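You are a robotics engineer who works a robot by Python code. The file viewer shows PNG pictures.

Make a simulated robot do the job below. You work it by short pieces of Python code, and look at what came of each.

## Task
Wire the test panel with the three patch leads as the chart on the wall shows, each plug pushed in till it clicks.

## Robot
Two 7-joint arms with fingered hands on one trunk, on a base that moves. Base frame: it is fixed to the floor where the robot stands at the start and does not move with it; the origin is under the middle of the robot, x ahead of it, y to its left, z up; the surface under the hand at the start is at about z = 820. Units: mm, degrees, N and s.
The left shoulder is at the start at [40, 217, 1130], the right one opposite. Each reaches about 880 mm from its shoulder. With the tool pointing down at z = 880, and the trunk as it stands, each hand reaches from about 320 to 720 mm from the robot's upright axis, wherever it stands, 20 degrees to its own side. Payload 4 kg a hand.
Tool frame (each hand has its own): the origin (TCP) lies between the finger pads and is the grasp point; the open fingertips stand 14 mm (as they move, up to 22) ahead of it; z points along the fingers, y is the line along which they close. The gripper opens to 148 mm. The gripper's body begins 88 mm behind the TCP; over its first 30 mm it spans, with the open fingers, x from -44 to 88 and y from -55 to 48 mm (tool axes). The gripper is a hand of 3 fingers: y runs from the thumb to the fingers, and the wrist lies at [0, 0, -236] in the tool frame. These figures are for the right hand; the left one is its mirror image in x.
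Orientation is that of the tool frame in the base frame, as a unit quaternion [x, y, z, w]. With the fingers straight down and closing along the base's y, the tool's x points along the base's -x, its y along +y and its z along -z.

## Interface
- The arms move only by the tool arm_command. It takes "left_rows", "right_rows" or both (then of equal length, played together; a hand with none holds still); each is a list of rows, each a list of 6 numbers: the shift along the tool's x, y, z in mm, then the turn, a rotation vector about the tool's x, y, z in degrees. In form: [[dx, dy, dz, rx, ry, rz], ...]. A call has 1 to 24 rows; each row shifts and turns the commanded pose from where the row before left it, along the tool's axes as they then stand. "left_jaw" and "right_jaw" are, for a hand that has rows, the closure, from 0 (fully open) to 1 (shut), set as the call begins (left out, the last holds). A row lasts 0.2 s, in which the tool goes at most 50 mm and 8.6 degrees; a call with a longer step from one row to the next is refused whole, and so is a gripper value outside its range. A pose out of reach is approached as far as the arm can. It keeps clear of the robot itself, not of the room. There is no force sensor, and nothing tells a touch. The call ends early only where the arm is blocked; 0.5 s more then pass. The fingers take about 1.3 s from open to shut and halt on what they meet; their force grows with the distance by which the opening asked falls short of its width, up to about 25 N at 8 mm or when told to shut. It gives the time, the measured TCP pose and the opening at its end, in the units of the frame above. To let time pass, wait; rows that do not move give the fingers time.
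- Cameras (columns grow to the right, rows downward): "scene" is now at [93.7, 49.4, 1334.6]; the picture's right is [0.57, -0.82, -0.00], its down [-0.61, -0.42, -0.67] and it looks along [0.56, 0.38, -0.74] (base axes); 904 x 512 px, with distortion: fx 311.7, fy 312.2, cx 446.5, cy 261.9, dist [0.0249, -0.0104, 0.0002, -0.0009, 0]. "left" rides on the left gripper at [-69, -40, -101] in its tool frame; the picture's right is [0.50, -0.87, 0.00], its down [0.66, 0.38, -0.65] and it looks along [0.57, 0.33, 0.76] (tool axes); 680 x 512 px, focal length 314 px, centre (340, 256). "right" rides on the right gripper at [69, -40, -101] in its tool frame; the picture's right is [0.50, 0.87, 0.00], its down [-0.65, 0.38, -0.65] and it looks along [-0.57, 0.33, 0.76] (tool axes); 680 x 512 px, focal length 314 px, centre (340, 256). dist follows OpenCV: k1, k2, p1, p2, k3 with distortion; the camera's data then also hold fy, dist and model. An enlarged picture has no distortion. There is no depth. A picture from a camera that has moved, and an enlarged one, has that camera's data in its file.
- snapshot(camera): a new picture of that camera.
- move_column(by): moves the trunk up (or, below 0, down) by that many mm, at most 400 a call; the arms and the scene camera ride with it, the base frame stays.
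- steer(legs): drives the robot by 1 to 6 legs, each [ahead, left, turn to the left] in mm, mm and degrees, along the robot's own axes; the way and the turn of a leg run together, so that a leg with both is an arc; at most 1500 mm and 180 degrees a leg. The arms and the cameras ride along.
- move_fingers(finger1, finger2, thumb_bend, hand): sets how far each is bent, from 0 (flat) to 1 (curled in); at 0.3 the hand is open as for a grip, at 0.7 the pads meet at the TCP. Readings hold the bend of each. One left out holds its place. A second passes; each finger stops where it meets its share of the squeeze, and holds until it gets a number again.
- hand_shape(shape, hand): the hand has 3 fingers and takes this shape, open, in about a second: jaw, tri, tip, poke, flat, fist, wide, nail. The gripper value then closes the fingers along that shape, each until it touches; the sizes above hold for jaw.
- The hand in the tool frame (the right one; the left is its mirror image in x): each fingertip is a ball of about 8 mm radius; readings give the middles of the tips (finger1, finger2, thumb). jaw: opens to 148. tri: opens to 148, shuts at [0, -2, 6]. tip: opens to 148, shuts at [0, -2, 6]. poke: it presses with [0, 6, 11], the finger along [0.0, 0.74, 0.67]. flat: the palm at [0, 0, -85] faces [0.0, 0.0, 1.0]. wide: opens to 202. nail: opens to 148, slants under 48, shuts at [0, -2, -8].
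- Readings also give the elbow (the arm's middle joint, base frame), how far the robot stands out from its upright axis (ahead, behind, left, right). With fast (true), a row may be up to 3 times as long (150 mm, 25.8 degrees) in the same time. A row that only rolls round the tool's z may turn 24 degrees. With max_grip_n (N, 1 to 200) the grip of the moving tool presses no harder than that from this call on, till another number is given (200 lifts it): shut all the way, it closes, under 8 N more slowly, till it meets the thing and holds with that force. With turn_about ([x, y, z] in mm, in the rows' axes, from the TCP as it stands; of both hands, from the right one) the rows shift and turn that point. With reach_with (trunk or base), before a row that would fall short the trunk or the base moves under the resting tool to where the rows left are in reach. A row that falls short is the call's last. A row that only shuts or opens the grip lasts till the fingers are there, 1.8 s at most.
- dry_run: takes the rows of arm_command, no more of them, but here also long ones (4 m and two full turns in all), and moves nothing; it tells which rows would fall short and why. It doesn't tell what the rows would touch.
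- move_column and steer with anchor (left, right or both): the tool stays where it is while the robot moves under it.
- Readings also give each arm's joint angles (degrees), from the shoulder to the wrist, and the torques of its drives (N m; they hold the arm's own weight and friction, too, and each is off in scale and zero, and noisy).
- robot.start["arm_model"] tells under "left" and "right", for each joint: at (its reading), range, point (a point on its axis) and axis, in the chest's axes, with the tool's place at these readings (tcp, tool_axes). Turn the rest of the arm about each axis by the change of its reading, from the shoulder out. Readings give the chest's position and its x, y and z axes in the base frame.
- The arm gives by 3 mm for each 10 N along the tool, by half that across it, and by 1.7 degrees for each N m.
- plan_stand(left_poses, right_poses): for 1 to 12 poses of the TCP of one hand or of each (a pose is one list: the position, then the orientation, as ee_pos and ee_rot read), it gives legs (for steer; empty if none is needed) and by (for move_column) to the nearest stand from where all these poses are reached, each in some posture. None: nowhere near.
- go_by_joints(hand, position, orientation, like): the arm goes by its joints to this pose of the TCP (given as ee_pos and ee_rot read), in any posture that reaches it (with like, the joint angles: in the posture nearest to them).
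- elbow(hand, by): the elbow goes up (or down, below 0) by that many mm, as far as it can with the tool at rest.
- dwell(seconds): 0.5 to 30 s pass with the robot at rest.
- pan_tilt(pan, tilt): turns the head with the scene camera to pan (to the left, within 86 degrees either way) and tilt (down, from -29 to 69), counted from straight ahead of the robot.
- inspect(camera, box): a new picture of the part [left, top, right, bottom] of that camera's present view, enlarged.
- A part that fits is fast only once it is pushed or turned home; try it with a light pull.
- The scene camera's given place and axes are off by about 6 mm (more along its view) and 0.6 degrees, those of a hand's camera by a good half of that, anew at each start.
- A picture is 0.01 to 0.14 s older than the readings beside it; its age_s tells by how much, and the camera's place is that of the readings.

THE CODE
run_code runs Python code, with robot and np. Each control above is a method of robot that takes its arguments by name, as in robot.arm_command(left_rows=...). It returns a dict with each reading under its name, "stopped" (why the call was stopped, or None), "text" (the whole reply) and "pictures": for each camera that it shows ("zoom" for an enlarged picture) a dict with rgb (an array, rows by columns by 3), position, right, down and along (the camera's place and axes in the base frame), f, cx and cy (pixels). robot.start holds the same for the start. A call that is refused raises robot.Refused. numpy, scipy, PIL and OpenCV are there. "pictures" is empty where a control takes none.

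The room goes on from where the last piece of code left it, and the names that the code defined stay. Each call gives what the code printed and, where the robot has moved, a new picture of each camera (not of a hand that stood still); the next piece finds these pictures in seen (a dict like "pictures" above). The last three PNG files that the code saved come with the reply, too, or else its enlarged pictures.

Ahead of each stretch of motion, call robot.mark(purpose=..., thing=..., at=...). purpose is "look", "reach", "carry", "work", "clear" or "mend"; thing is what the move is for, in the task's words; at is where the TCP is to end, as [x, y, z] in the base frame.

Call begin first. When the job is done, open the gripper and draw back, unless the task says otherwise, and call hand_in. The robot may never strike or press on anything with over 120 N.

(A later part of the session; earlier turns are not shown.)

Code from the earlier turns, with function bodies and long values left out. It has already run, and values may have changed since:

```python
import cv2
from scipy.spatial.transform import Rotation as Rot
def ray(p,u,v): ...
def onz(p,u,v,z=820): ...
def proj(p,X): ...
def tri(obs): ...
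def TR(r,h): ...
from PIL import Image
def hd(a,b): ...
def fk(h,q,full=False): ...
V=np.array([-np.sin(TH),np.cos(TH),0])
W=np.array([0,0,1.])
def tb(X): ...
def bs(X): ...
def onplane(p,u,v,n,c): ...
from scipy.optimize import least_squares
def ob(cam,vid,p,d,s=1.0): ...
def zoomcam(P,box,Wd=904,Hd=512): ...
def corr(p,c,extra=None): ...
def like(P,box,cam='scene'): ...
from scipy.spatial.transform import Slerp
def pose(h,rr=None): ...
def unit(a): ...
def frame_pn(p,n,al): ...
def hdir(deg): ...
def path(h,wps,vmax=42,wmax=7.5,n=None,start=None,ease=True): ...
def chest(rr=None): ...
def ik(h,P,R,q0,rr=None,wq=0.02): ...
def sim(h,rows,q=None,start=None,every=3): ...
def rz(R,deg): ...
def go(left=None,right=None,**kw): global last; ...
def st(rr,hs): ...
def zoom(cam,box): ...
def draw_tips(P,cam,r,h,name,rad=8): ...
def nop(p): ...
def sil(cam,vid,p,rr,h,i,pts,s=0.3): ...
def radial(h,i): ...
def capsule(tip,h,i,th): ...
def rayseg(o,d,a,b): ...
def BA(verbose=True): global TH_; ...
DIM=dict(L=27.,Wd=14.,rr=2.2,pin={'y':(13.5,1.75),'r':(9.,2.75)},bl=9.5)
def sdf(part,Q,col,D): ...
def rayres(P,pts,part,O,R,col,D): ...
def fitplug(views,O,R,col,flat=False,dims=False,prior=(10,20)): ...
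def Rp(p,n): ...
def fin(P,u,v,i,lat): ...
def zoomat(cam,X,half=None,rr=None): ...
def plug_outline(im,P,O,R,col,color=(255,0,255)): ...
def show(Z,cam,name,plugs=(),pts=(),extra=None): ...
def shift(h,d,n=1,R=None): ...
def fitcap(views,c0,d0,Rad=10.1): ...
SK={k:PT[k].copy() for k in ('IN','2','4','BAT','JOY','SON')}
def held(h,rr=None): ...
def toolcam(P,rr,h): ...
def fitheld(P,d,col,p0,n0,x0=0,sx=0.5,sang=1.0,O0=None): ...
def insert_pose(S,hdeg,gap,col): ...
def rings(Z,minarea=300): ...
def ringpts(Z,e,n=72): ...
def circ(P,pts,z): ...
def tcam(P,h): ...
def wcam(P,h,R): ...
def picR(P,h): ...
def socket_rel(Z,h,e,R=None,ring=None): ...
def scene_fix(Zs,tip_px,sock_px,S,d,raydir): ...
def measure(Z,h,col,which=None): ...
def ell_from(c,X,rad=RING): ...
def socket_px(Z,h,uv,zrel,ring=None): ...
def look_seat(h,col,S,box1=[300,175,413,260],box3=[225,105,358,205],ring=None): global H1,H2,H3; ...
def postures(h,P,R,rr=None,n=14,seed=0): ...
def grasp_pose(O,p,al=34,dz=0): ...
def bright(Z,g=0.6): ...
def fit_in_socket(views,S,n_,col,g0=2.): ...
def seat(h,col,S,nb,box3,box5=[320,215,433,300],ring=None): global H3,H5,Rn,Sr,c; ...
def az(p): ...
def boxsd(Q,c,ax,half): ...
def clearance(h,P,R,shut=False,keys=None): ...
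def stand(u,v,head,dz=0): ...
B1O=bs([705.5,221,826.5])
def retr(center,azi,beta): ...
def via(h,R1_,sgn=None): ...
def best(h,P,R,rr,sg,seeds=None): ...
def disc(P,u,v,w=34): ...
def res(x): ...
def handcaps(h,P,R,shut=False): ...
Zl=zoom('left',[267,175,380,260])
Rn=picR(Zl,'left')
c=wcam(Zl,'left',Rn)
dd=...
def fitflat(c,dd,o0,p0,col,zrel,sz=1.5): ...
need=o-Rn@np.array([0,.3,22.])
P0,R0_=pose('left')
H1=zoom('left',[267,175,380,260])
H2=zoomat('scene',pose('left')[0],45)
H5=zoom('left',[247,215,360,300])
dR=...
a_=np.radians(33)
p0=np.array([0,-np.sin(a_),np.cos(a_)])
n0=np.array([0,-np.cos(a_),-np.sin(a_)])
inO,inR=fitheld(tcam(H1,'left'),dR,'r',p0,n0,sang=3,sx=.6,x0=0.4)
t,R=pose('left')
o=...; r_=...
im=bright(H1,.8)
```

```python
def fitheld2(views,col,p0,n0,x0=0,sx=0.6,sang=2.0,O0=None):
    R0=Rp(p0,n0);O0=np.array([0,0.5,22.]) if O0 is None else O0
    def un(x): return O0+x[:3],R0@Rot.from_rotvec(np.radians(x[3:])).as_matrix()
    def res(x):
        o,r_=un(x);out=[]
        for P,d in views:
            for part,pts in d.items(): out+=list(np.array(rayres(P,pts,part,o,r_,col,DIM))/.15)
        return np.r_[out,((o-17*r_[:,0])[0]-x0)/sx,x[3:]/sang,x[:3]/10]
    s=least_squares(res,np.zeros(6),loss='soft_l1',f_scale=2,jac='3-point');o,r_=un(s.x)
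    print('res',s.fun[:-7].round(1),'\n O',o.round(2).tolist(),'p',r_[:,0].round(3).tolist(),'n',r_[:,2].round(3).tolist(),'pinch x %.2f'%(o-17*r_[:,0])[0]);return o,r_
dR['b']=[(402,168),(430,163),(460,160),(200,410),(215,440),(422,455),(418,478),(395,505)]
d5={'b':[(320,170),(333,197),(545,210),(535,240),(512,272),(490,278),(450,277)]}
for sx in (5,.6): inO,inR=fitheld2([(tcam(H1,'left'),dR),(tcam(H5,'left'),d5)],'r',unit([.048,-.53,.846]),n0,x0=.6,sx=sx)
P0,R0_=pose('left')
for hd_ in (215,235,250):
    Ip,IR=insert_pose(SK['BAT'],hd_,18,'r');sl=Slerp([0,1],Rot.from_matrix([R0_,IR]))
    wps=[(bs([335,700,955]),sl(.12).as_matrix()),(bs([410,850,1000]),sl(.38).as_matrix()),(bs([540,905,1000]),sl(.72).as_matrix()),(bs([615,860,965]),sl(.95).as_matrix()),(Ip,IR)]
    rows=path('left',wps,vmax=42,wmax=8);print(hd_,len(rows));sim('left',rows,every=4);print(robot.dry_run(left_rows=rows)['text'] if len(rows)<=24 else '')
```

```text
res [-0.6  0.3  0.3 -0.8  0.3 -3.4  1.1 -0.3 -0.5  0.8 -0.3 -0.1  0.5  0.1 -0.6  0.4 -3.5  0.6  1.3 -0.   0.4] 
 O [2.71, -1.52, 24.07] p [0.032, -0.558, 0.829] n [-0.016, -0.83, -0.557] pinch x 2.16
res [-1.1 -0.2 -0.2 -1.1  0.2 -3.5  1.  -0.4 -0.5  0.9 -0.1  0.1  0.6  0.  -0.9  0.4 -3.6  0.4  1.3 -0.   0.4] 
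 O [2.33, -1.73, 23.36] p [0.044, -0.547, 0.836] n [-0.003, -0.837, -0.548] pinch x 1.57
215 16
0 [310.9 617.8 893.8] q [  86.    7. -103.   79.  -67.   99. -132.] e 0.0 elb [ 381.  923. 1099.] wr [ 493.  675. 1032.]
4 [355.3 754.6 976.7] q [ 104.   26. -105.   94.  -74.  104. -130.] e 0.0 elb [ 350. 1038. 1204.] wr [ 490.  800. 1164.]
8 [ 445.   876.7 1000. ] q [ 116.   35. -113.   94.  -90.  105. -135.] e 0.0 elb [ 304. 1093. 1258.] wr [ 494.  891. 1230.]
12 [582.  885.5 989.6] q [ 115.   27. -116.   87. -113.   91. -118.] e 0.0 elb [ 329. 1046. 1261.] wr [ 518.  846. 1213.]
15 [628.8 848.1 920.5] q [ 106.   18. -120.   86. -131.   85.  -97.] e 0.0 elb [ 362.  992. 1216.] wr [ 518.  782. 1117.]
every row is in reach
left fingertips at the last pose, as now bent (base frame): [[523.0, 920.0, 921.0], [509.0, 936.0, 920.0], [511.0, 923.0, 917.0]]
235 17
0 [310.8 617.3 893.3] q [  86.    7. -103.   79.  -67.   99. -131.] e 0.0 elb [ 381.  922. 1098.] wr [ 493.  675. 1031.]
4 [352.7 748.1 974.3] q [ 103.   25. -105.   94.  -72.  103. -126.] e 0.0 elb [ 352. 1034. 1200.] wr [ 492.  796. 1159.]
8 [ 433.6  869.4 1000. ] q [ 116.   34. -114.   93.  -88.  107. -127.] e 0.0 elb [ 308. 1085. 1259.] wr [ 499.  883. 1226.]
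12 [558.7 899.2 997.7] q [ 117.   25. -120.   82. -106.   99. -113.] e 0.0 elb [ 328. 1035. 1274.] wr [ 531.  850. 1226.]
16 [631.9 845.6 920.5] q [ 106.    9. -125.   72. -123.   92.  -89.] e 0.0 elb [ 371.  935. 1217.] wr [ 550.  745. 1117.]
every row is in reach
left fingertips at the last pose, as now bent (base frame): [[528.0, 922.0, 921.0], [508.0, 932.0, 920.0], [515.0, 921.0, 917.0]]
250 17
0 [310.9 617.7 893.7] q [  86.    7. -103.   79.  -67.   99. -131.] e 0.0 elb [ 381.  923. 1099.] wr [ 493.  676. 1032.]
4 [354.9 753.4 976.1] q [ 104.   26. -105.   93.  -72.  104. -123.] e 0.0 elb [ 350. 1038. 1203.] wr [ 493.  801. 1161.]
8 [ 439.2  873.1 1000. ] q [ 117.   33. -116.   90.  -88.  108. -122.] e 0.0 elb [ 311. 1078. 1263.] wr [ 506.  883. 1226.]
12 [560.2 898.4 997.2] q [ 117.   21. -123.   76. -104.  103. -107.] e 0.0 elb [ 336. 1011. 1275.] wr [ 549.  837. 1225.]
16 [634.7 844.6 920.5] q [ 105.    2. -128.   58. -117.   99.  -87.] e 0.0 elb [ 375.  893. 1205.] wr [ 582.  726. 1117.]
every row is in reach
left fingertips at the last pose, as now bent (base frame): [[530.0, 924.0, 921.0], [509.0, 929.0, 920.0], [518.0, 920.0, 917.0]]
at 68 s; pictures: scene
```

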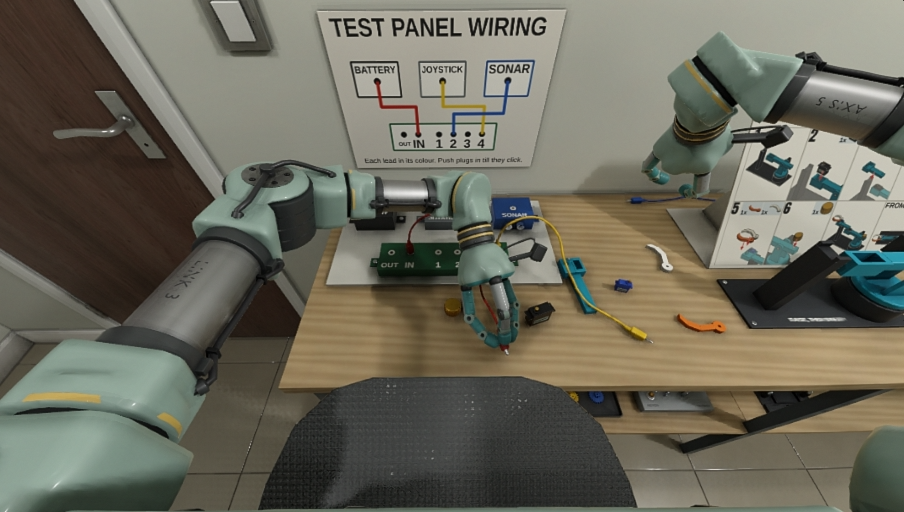

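```python
Ip,IR=insert_pose(SK['BAT'],250,18,'r');sl=Slerp([0,1],Rot.from_matrix([R0_,IR]))
wps=[(bs([345,640,985]),sl(.15).as_matrix()),(bs([445,695,1050]),sl(.45).as_matrix()),(bs([565,780,1040]),sl(.8).as_matrix()),(bs([625,836,980]),sl(.98).as_matrix()),(Ip,IR)]
rows=path('left',wps,vmax=40,wmax=8);print(len(rows));sim('left',rows,every=3);d=robot.dry_run(left_rows=rows)['text'];print(d)
if d.startswith('every row'):
    robot.mark(purpose='carry',thing='red plug to BATTERY socket',at=Ip.tolist())
    r=go(left=rows);print(tb(Ip))
    H1=zoom('left',[267,175,380,260]);H3=zoom('left',[300,120,433,220]);H2=zoomat('scene',SK['BAT']+15*W,30)
    im=bright(H1,.8);plug_outline(im,tcam(H1,'left'),inO,inR,'r');Image.fromarray(im).save('a.png');Image.fromarray(H2['rgb']).save('b.png');Image.fromarray(H3['rgb']).save('c.png')
    E=rings(H3);print(E)
```

```text
17
0 [311.7 608.3 899.3] q [  87.    6. -102.   78.  -66.   99. -130.] e 0.0 elb [ 382.  915. 1102.] wr [ 493.  666. 1038.]
3 [351.9 645.1 994. ] q [ 102.   11. -101.   83.  -68.  103. -119.] e 0.0 elb [ 374.  945. 1202.] wr [ 497.  696. 1173.]
6 [ 429.3  685.9 1047.8] q [ 116.    9. -109.   74.  -76.  111. -117.] e 0.0 elb [ 350.  933. 1280.] wr [ 514.  707. 1266.]
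9 [ 508.   736.6 1047.3] q [ 120.    6. -118.   67.  -87.  110. -113.] e 0.0 elb [ 340.  913. 1302.] wr [ 532.  711. 1280.]
12 [ 584.5  797.3 1031. ] q [ 119.    2. -127.   61.  -98.  105. -104.] e 0.0 elb [ 345.  894. 1292.] wr [ 558.  717. 1251.]
15 [633.4 843.5 941.4] q [ 109.    0. -134.   58. -109.   96.  -88.] e 0.0 elb [ 369.  885. 1228.] wr [ 582.  727. 1139.]
16 [634.7 844.6 920.5] q [ 107.    0. -134.   58. -110.   94.  -86.] e 0.0 elb [ 372.  884. 1214.] wr [ 582.  726. 1117.]
every row is in reach
left fingertips at the last pose, as now bent (base frame): [[530.0, 924.0, 921.0], [508.0, 929.0, 920.0], [518.0, 920.0, 917.0]]
t 72.3 stopped None
left [636.2 843.3 924.3] z [0.222, 0.498, -0.838] y [0.273, 0.793, 0.544] open 5.8 [0.69, 0.69, 0.72] [[-11.2, 4.8, 5.6], [11.6, 3.9, 6.2], [-0.1, -3.8, 4.7]] 
  q [105.8, 1.6, -128.8, 59.3, -115.9, 98.9, -86.8] elb [ 375.4  895.2 1211.3] tq [21.0, 1.29, 4.21, -2.47, -0.54, -0.06, 0.1]
[634.7 844.6 920.5]
[((362.9609680175781, 292.2185363769531), (97.85542297363281, 138.91102600097656), 128.12106323242188)]
at 72 s; pictures: scene, left, a.png, b.png, c.png
```

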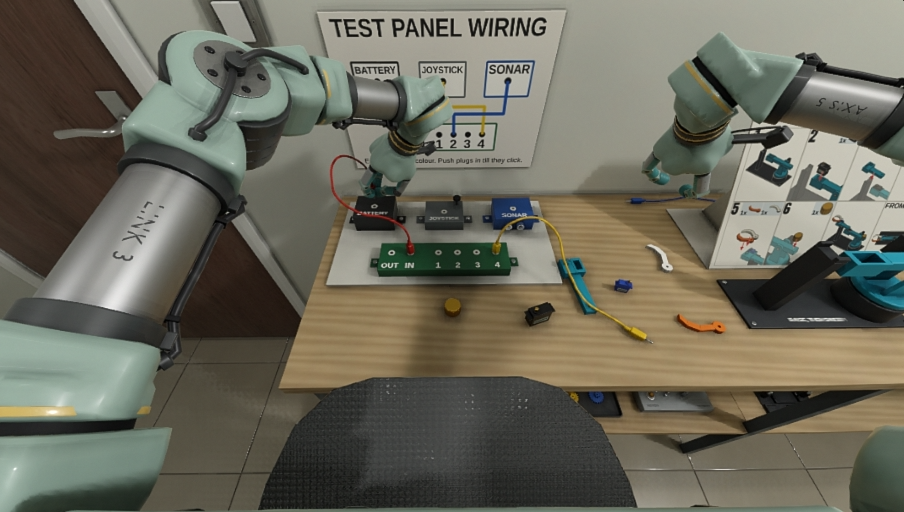

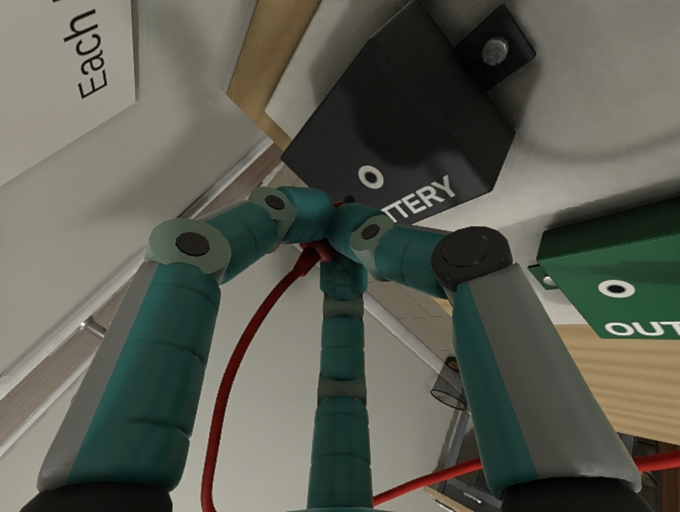

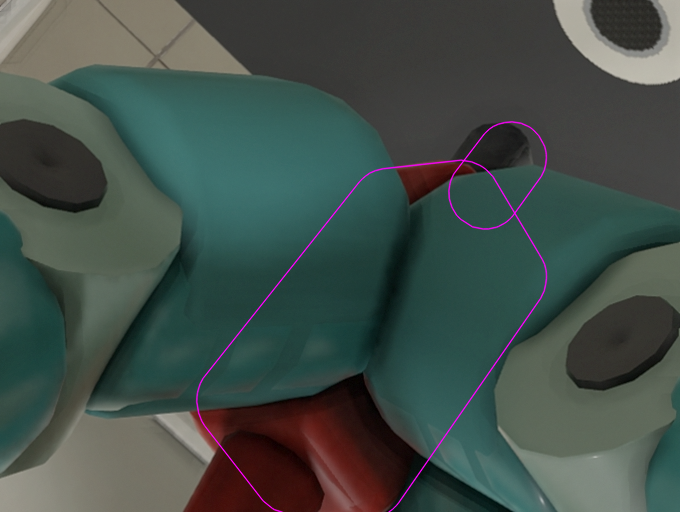

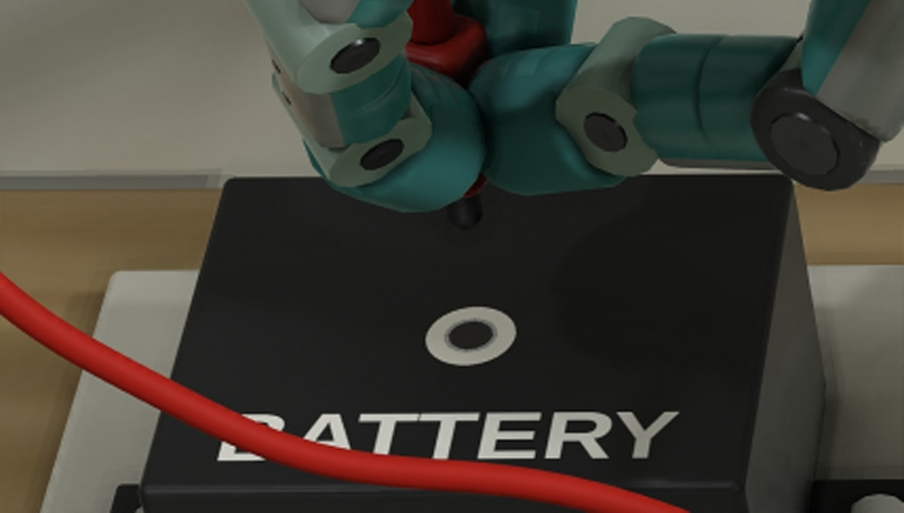

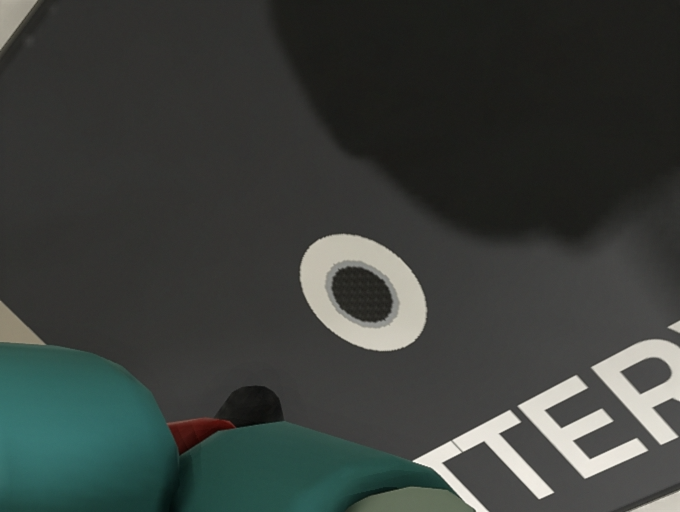

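```python
dR={'b':[(397,170),(425,164),(455,160),(191,413),(208,445),(414,460),(411,480),(390,505)],'p':[(454,157),(468,136),(488,124),(510,124),(527,136),(534,158)]}
inO,inR=fitheld2([(tcam(H1,'left'),dR)],'r',inR[:,0],inR[:,2],x0=1.0,sx=.7,sang=1.5)
Rn=picR(H3,'left');Sr,sd=socket_rel(H3,'left',E[0]);l,pr=DIM['pin']['r'];tipc=Rn@(inO+(l-pr)*inR[:,0]);d=tipc-Sr
print('tip ball - socket',tb(d),'dir',tb(Rn@inR[:,0]).round(3).tolist(),sd)
rd=unit(tipc-wcam(H1,'left',Rn)['position']);print('ray',tb(rd).round(2).tolist())
Image.fromarray(cv2.resize(bright(H2,.5)[150:400,380:560],None,fx=3,fy=3,interpolation=cv2.INTER_CUBIC)).save('a.png')
k=scene_fix(H2,(465.5,212),(471,336),SK['BAT'],d,rd);print(tb(d+k*rd))
```

```text
res [-1.4 -0.3  0.6 -0.7  0.3 -2.6  1.4 -0.1  0.1  0.8 -0.2  0.   0.3  0.2] 
 O [2.11, -0.9, 23.59] p [0.036, -0.537, 0.843] n [-0.011, -0.843, -0.537] pinch x 1.51
tip ball - socket [ 1.9 -2.1 21.6] dir [0.008, 0.008, -1.0] 0.016608920602581848
ray [-0.18, 0.77, -0.61]
scene: pred [460.8 214.6] seen (465.5, 212) px/mm [-4.6  4.1] slide -0.85 left [0.8 0.9]
[ 2.1 -2.8 22.1]
at 72 s; pictures: a.png
```

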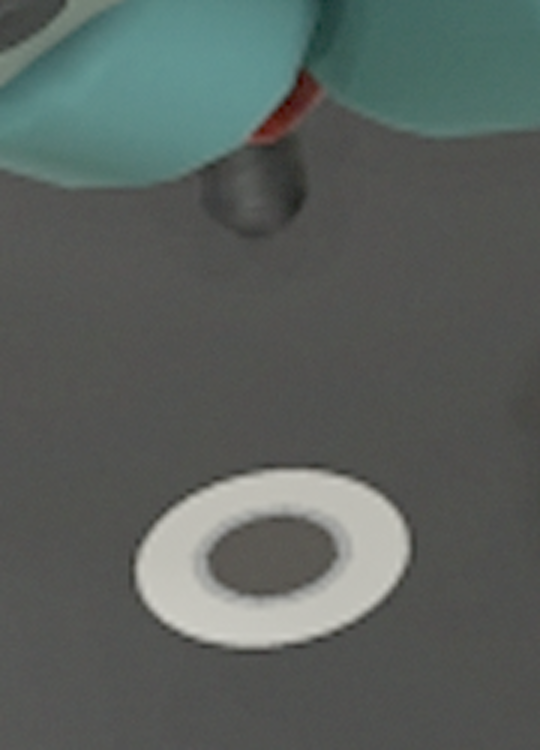

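```python
inO=inO-0.75*(Rn.T@rd)
r=go(left=shift('left',[-2.0,2.7,-16.3],3,Rn))
def near(h,col,S,gap):
    global H1,H2,Rn,c,tipc,Sr,rd
    l,pr=DIM['pin'][col]
    H1=zoom(h,[280,150,393,235] if h=='right' else [287,150,400,235]);H2=zoomat('scene',S+5*W,25)
    Rn=picR(H1,h);c=wcam(H1,h,Rn);tipc=Rn@(inO+(l-pr)*inR[:,0]);rd=unit(tipc-c['position'])
    im=bright(H1,.8);plug_outline(im,c,Rn@inO,Rn@inR,col)
    for k in (-2,0,2):
        q=proj(c,tipc-(gap+pr+k)*W);cv2.drawMarker(im,(int(q[0]),int(q[1])),(0,255,255),cv2.MARKER_CROSS,7,1)
    Image.fromarray(im).save('a.png');Image.fromarray(bright(H2,.7)).save('b.png')
    Sr,sd=socket_px(H1,h,proj(c,tipc-(gap+pr)*W),tipc[2]-gap-pr);print('tip ball - socket',tb(tipc-Sr),round(sd,2),'hole px',proj(c,Sr))
near('left','r',SK['BAT'],3)
```

```text
t 73.3 stopped None
left [633.4 847.4 906.3] z [0.223, 0.498, -0.838] y [0.275, 0.793, 0.544] open 5.6 [0.69, 0.69, 0.72] [[-11.2, 4.8, 5.6], [11.6, 3.9, 6.2], [-0.1, -3.8, 4.7]] 
  q [104.5, 2.2, -128.9, 60.4, -116.7, 97.5, -84.8] elb [ 374.   902.9 1202.1] tq [20.2, 0.93, 3.95, -2.65, -0.51, 0.01, 0.1]
tip ball - socket [0.5 0.1 6.6] 0.15 hole px [422.9 257.4]
at 73 s; pictures: scene, left, a.png, b.png
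```

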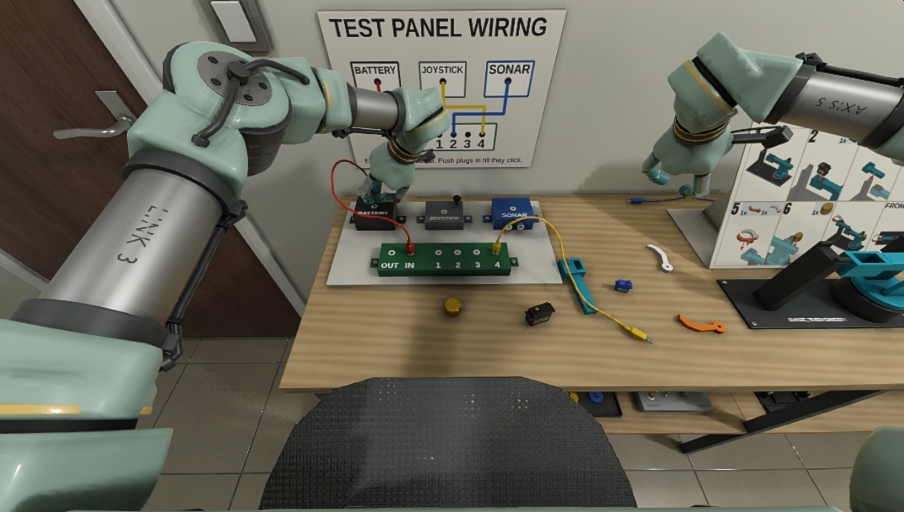

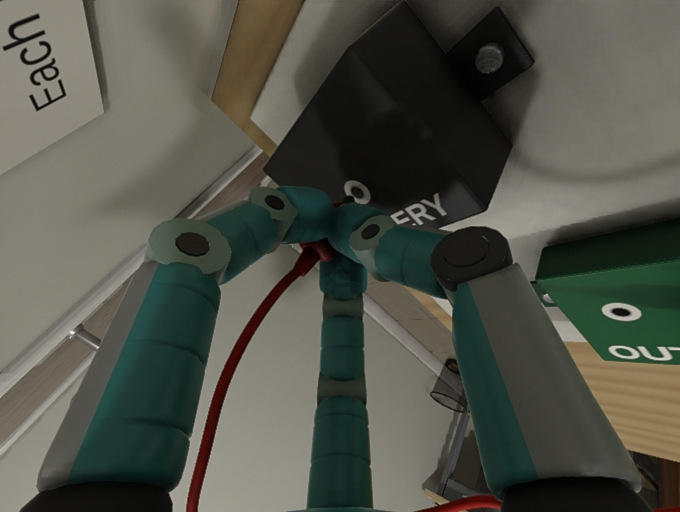

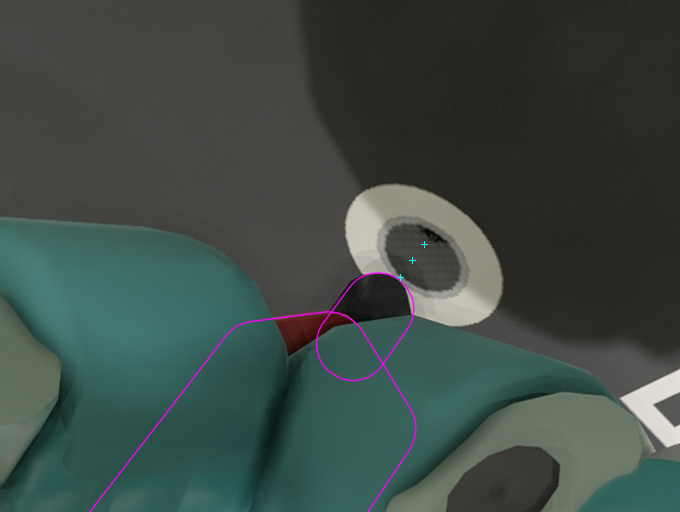

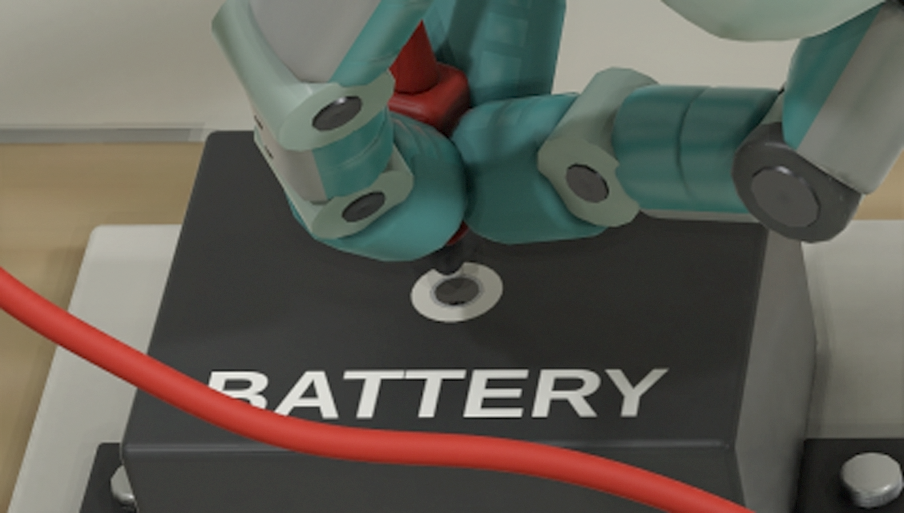

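```python
k=scene_fix(H2,(449,256),(457,291),SK['BAT'],tipc-Sr,rd);d=tb(tipc-Sr+0.7*k*rd);print(d)
BOX3=[567,265,680,350]
H3=zoom('left',BOX3);E=rings(H3);print(E);So,sd=socket_rel(H3,'left',E[0]);NB=tb(Sr-So);print('OUT->BAT',NB,sd)
def push_rows(h,d,hdeg,col,over=9.0,lean=3.0):
    l,pr=DIM['pin'][col];hh=tb(hdir(hdeg));free=d[2]-pr+l-3.5
    return shift(h,[-d[0],-d[1],-1],1,Rn)+shift(h,[0,0,-(free-1)],3,Rn)+shift(h,-lean*hh+[0,0,-(3.5+over)],4,Rn)
robot.mark(purpose='work',thing='push red plug into BATTERY socket',at=(pose('left')[0]-14*W).tolist())
r=go(left=push_rows('left',d,250,'r'))
BOX3=[567,285,680,370]
seat('left','r',SK['BAT'],NB,BOX3,[247,215,360,300])
```

```text
scene: pred [449.  254.2] seen (449, 256) px/mm [-4.6  4. ] slide 0.19 left [0.9 1. ]
[0.4 0.2 6.5]
[((327.5302734375, 282.3082275390625), (101.05662536621094, 235.63986206054688), 98.15526580810547)]
OUT->BAT [123.7  50.6  20.5] 0.017047394693818406
t 75.3 stopped None
left [633.4 846.7 892.7] z [0.227, 0.501, -0.835] y [0.267, 0.793, 0.548] open 5.2 [0.69, 0.68, 0.72] [[-11.1, 5.4, 5.3], [11.6, 3.9, 6.2], [0.1, -2.3, 4.0]] 
  q [102.4, 2.4, -127.8, 59.6, -118.9, 97.5, -84.1] elb [ 379.   897.8 1189.3] tq [12.99, 1.71, 1.85, -1.7, 0.13, -0.45, 0.04]
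socket from TCP [  3.   11.3 -19.3]
at 75 s; pictures: scene, left, a.png, b.png, c.png
```

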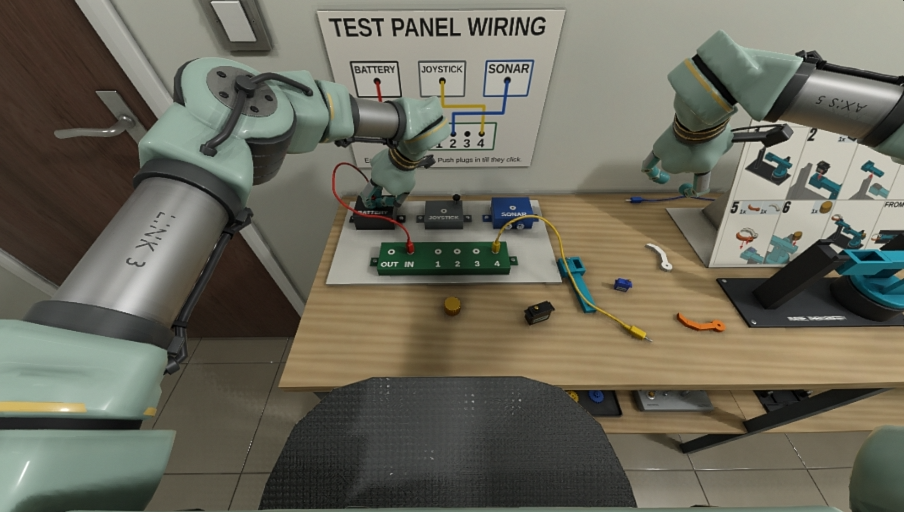

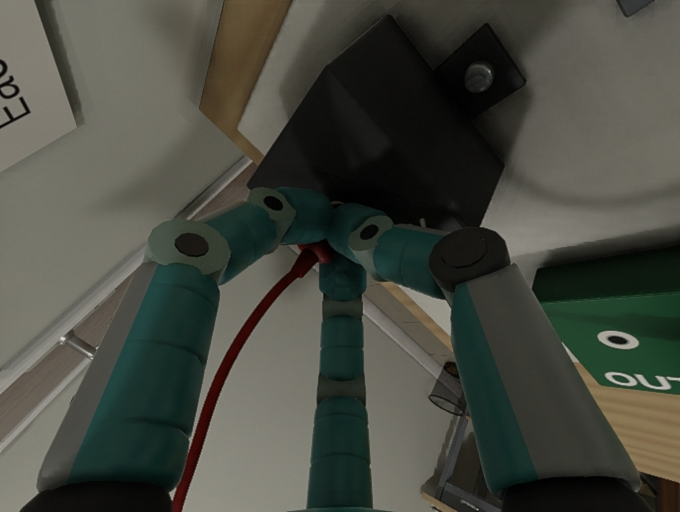

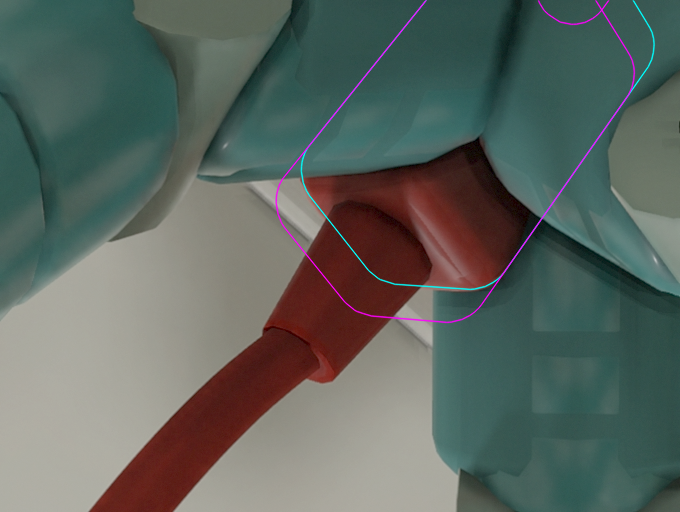

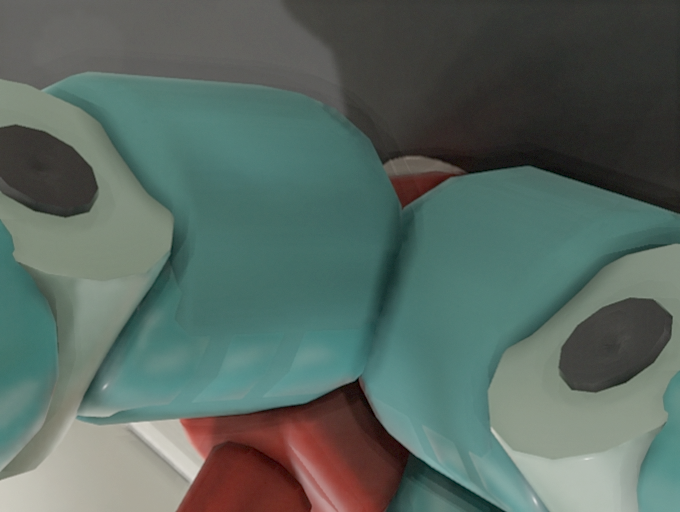

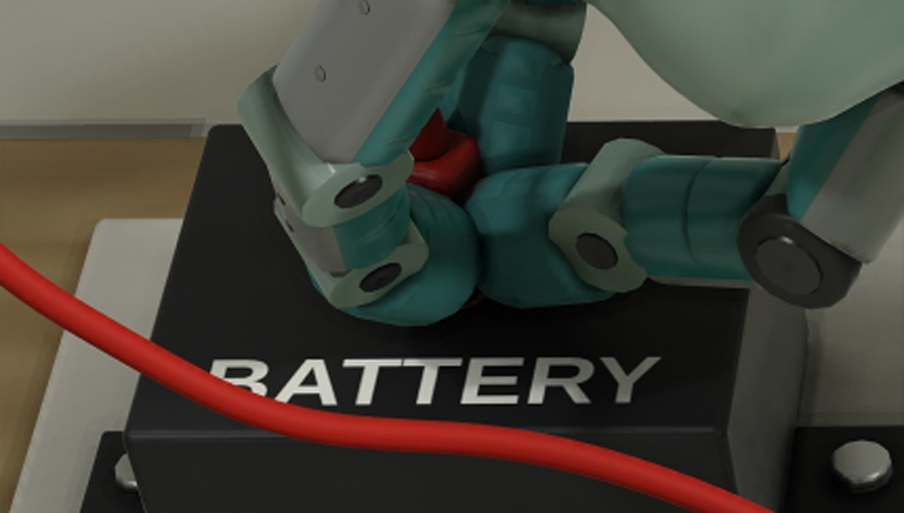

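```python
robot.mark(purpose='work',thing='light pull on red plug in BATTERY socket',at=(pose('left')[0]+2*W).tolist())
r=go(left=shift('left',3.8*tb(hdir(250))+[0,0,13],3,Rn))
seat('left','r',SK['BAT'],NB,BOX3,[247,215,360,300])
```

```text
t 76.4 stopped None
left [632.3 845.8 894.4] z [0.219, 0.499, -0.838] y [0.27, 0.795, 0.544] open 4.9 [0.69, 0.69, 0.72] [[-10.6, 4.2, 5.8], [11.6, 3.9, 6.2], [-0.1, -3.8, 3.7]] 
  q [103.1, 2.5, -127.8, 60.5, -118.6, 98.0, -84.2] elb [ 376.5  903.1 1192.6] tq [24.73, 0.47, 5.17, -3.22, -1.15, -0.1, 0.07]
socket from TCP [  3.1  11.3 -20.8]
at 77 s; pictures: scene, a.png, b.png, c.png
```

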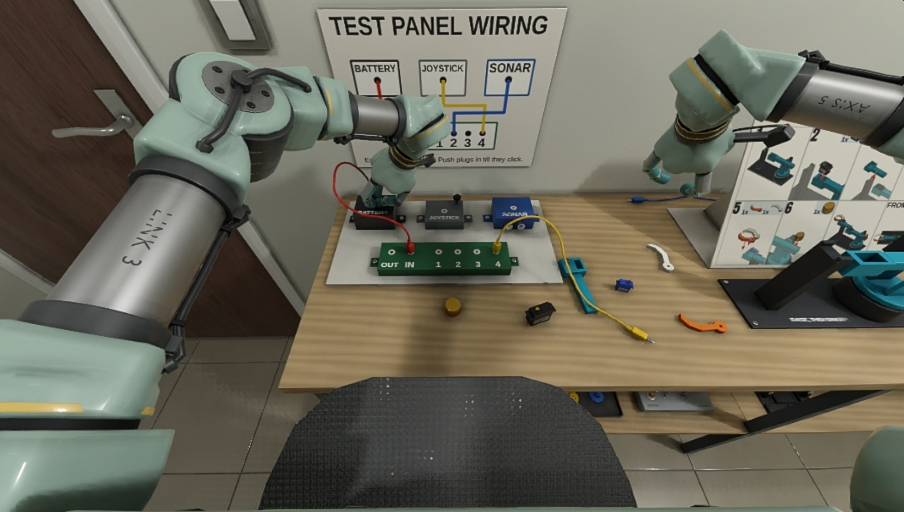

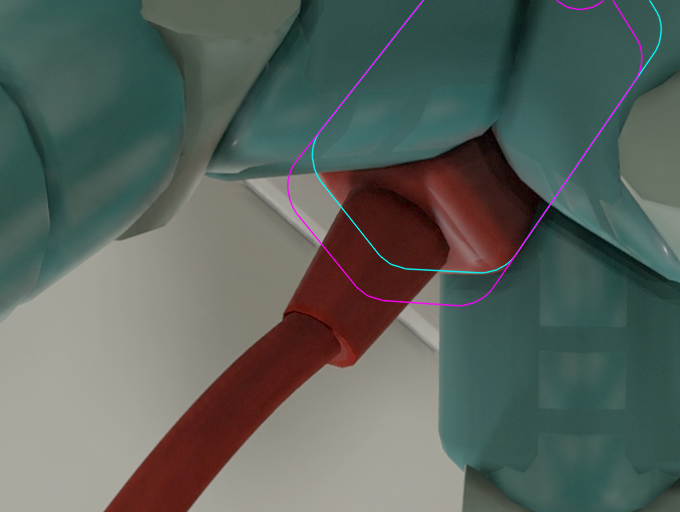

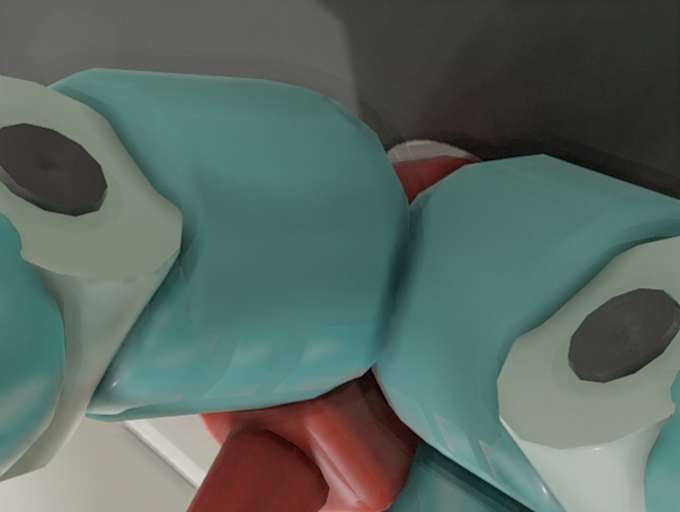

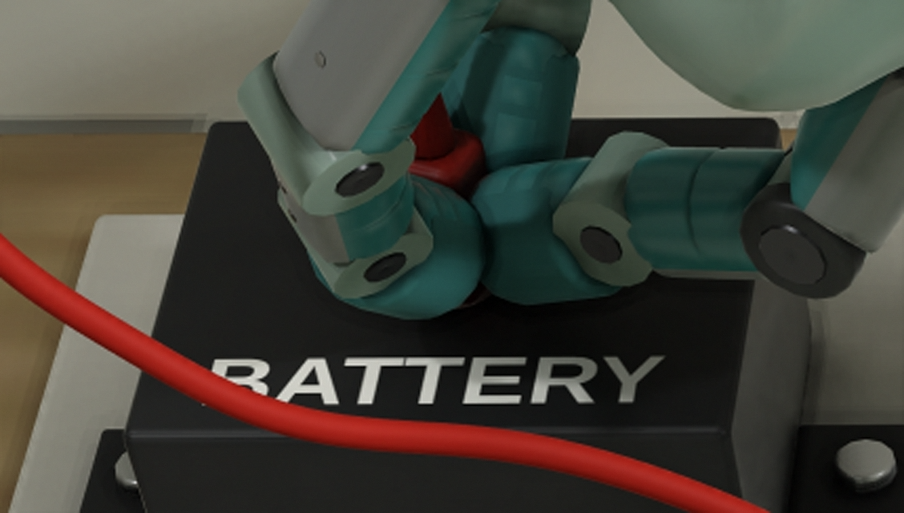

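```python
P0,R0_=pose('left');tgt=bs([310,890,1090])
robot.mark(purpose='clear',thing='red plug in BATTERY socket',at=tgt.tolist())
last=robot.move_fingers(finger1=0.63,finger2=0.63,thumb_bend=0.69,hand='left');st(last,['left'])
P0,R0_=pose('left');RY=frame_pn(hdir(222),W,45);sl=Slerp([0,1],Rot.from_matrix([R0_,RY]))
rows=path('left',[(P0+28*hdir(250)+45*W,R0_),(bs([570,770,1030]),sl(.15).as_matrix()),(bs([440,800,1085]),sl(.6).as_matrix()),(tgt,RY)],vmax=44,wmax=8)
sim('left',rows,every=3);d=robot.dry_run(left_rows=rows)['text'];print(d)
if d.startswith('every row'):
    r=go(left=rows)
    Za=zoom('scene',[325,150,475,270]);Zb_=zoom('scene',[560,270,710,360]);Zc_=zoom('right',[240,100,353,185])
```

```text
t 77.8 stopped None
left [632.5 845.2 897.2] z [0.225, 0.501, -0.836] y [0.272, 0.791, 0.548] open 12.7 [0.63, 0.63, 0.7] [[-18.9, 10.4, 6.2], [19.2, 10.1, 5.7], [-0.2, -9.7, 6.3]] 
  q [103.3, 2.4, -127.8, 60.4, -118.6, 98.1, -84.3] elb [ 379.1  902.4 1194.7] tq [20.35, 0.77, 3.92, -2.6, -0.46, 0.06, 0.01]
0 [629.6 834.3 915.6] q [ 104.    1. -128.   59. -118.  100.  -86.] e 0.0 elb [ 375.  888. 1202.] wr [ 577.  716. 1112.]
3 [ 579.   771.2 1021. ] q [ 116.    1. -120.   64. -108.  109.  -95.] e 0.0 elb [ 351.  886. 1277.] wr [ 541.  685. 1237.]
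6 [ 505.   782.7 1069.1] q [ 121.   16. -110.   77.  -96.  111. -102.] e 0.0 elb [ 331.  980. 1303.] wr [ 510.  766. 1304.]
9 [ 417.2  809.  1086.5] q [ 118.   33. -101.   91.  -83.  111. -106.] e 0.0 elb [ 305. 1079. 1276.] wr [ 477.  861. 1308.]
12 [ 325.9  876.1 1089.9] q [ 113.   52.  -97.  103.  -70.  115. -119.] e 0.0 elb [ 246. 1176. 1221.] wr [ 441.  981. 1267.]
13 [ 310.  890. 1090.] q [ 112.   56.  -96.  105.  -69.  116. -122.] e 0.0 elb [ 233. 1190. 1212.] wr [ 434. 1001. 1257.]
every row is in reach
left fingertips at the last pose, as now bent (base frame): [[206.0, 914.0, 1078.0], [176.0, 938.0, 1078.0], [182.0, 915.0, 1093.0]]
t 81.6 stopped None
left [ 309.6  891.  1089.7] z [-0.526, -0.476, -0.705] y [0.526, 0.469, -0.709] open 12.5 [0.63, 0.63, 0.7] [[-17.6, 11.8, 5.6], [19.2, 10.1, 5.7], [-0.2, -9.7, 6.3]] 
  q [111.3, 55.8, -95.3, 105.5, -68.7, 115.7, -121.1] elb [ 235.6 1190.9 1207.3] tq [13.59, -4.24, 6.22, -0.8, 0.55, 0.32, 0.06]
at 82 s; pictures: scene, left, 247_zoom.png, 248_zoom.png, 249_zoom.png
```

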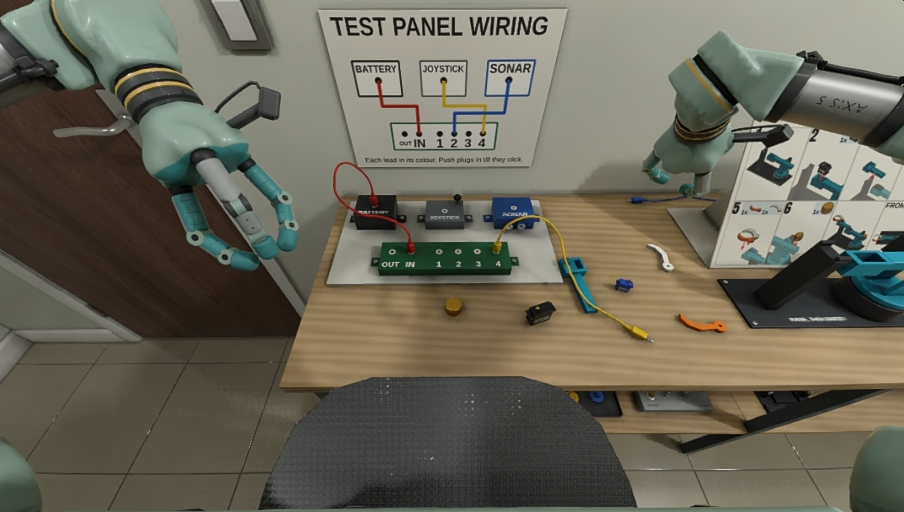

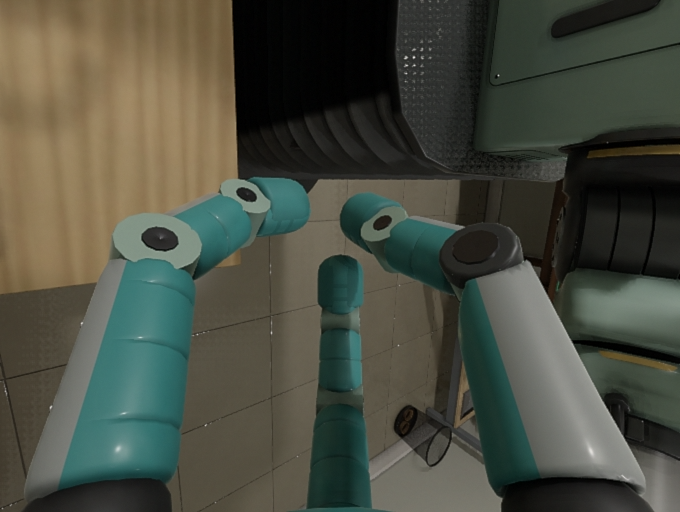

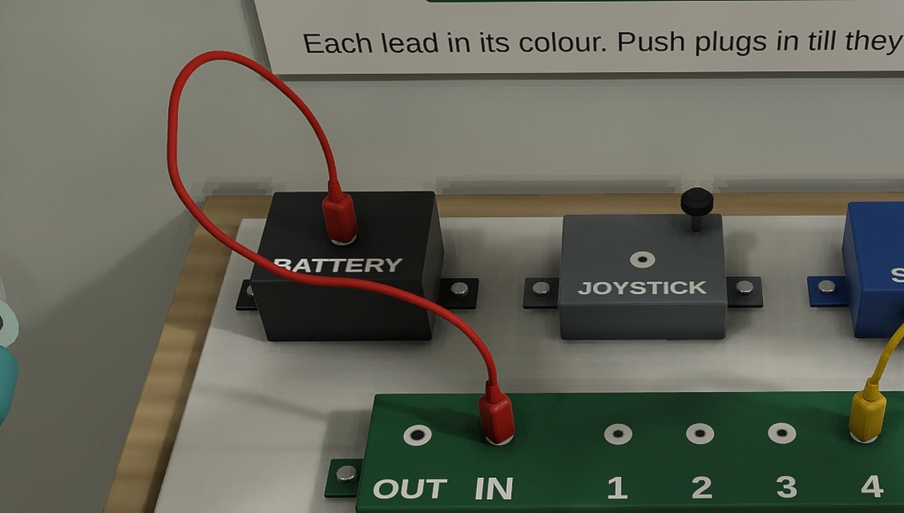

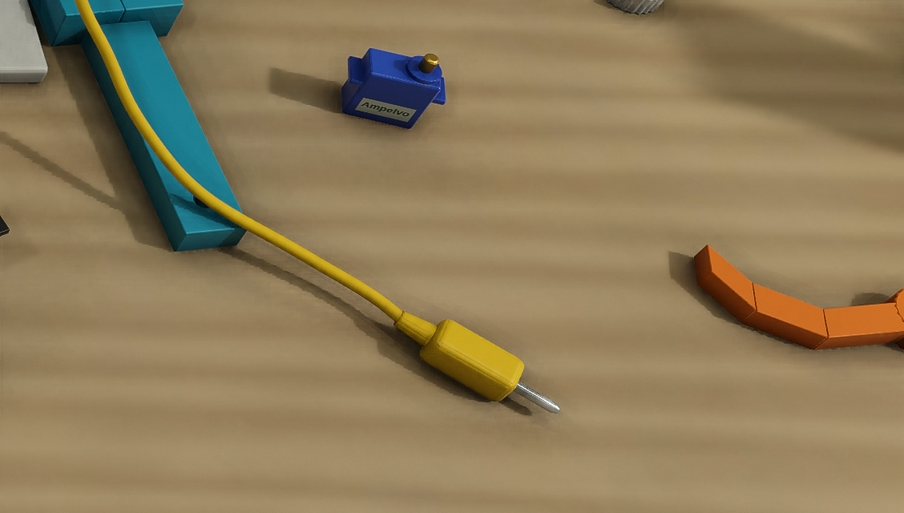

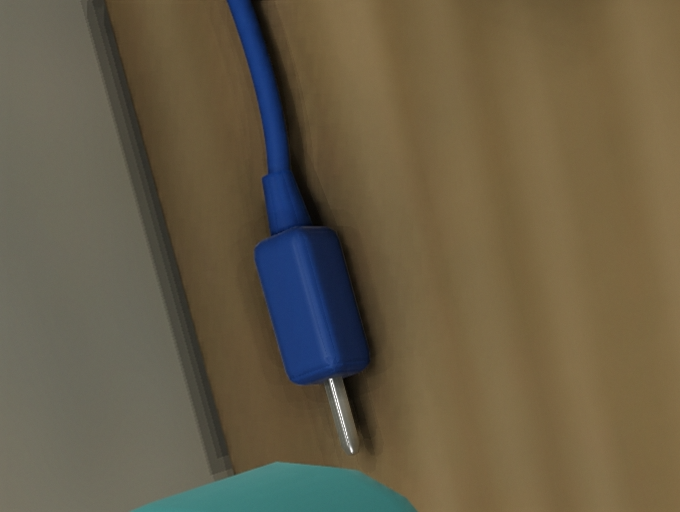

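```python
c=corr(Zc_,'right')
o,r_,_=fitplug([(c,{'b':[(256,255),(272,315),(288,372),(340,242),(355,298),(370,355),(300,384),(360,373),(320,227),(268,238)],'p':[(328,400),(340,440),(348,400),(358,440),(353,455)]},.3)],B1O,Rp(V,W),'b',flat=.3);print(tb(o),az(r_[:,0]))
print('wall',tb(onz(c,103,0)),tb(onz(c,232,470)))
B1O,B1R=o,r_
robot.mark(purpose='reach',thing='blue lead by the wall',at=bs([634,307,1006]).tolist())
last=robot.steer(legs=[[-2,-97,12]]);st(last,['right','left']);print(last['robot x, y, heading'],tb([*last['robot x, y, heading'][:2],0]))
```

```text
res [-1.  -1.1 -1.4 -1.2 -1.  -0.8 -1.  -0.  -0.7 -0.4  0.3 -0.4 -0.1 -0.5 -0.3]
sd [0.28, 0.14, 0.3, 0.29, 0.29, 0.69]
[707.3 221.9 826.7] 90.0144804342707
wall [742.1 144.  820. ] [742.7 231.3 820. ]
t 83.6 stopped None
right [ 631.7  310.  1007.3] z [0.453, -0.377, -0.808] y [-0.62, 0.519, -0.589] open 26.7 [0.63, 0.63, 0.63] [[18.8, 11.4, 6.0], [-19.1, 11.9, 5.9], [-0.3, -20.9, 5.5]] 
  q [110.4, 52.8, -106.4, 101.4, -151.4, 113.7, 60.9] elb [ 350.2  178.1 1204.6] tq [11.66, -4.17, 6.88, -1.28, -0.92, -0.05, -0.18]
left [ 270.   861.8 1088.6] z [-0.416, -0.575, -0.705] y [0.417, 0.568, -0.71] open 12.5 [0.63, 0.63, 0.7] [[-17.6, 11.8, 5.6], [19.2, 10.1, 5.7], [-0.2, -9.7, 6.3]] 
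  q [111.2, 55.7, -95.3, 105.6, -68.6, 115.4, -120.9] elb [ 131.4 1145.6 1207.9] tq [13.2, -3.35, 6.37, -0.67, 0.66, 0.3, 0.03]
[-94.9, 592.0, 19.6] [-15.8 599.4   0. ]
at 84 s; pictures: scene, right, left
```

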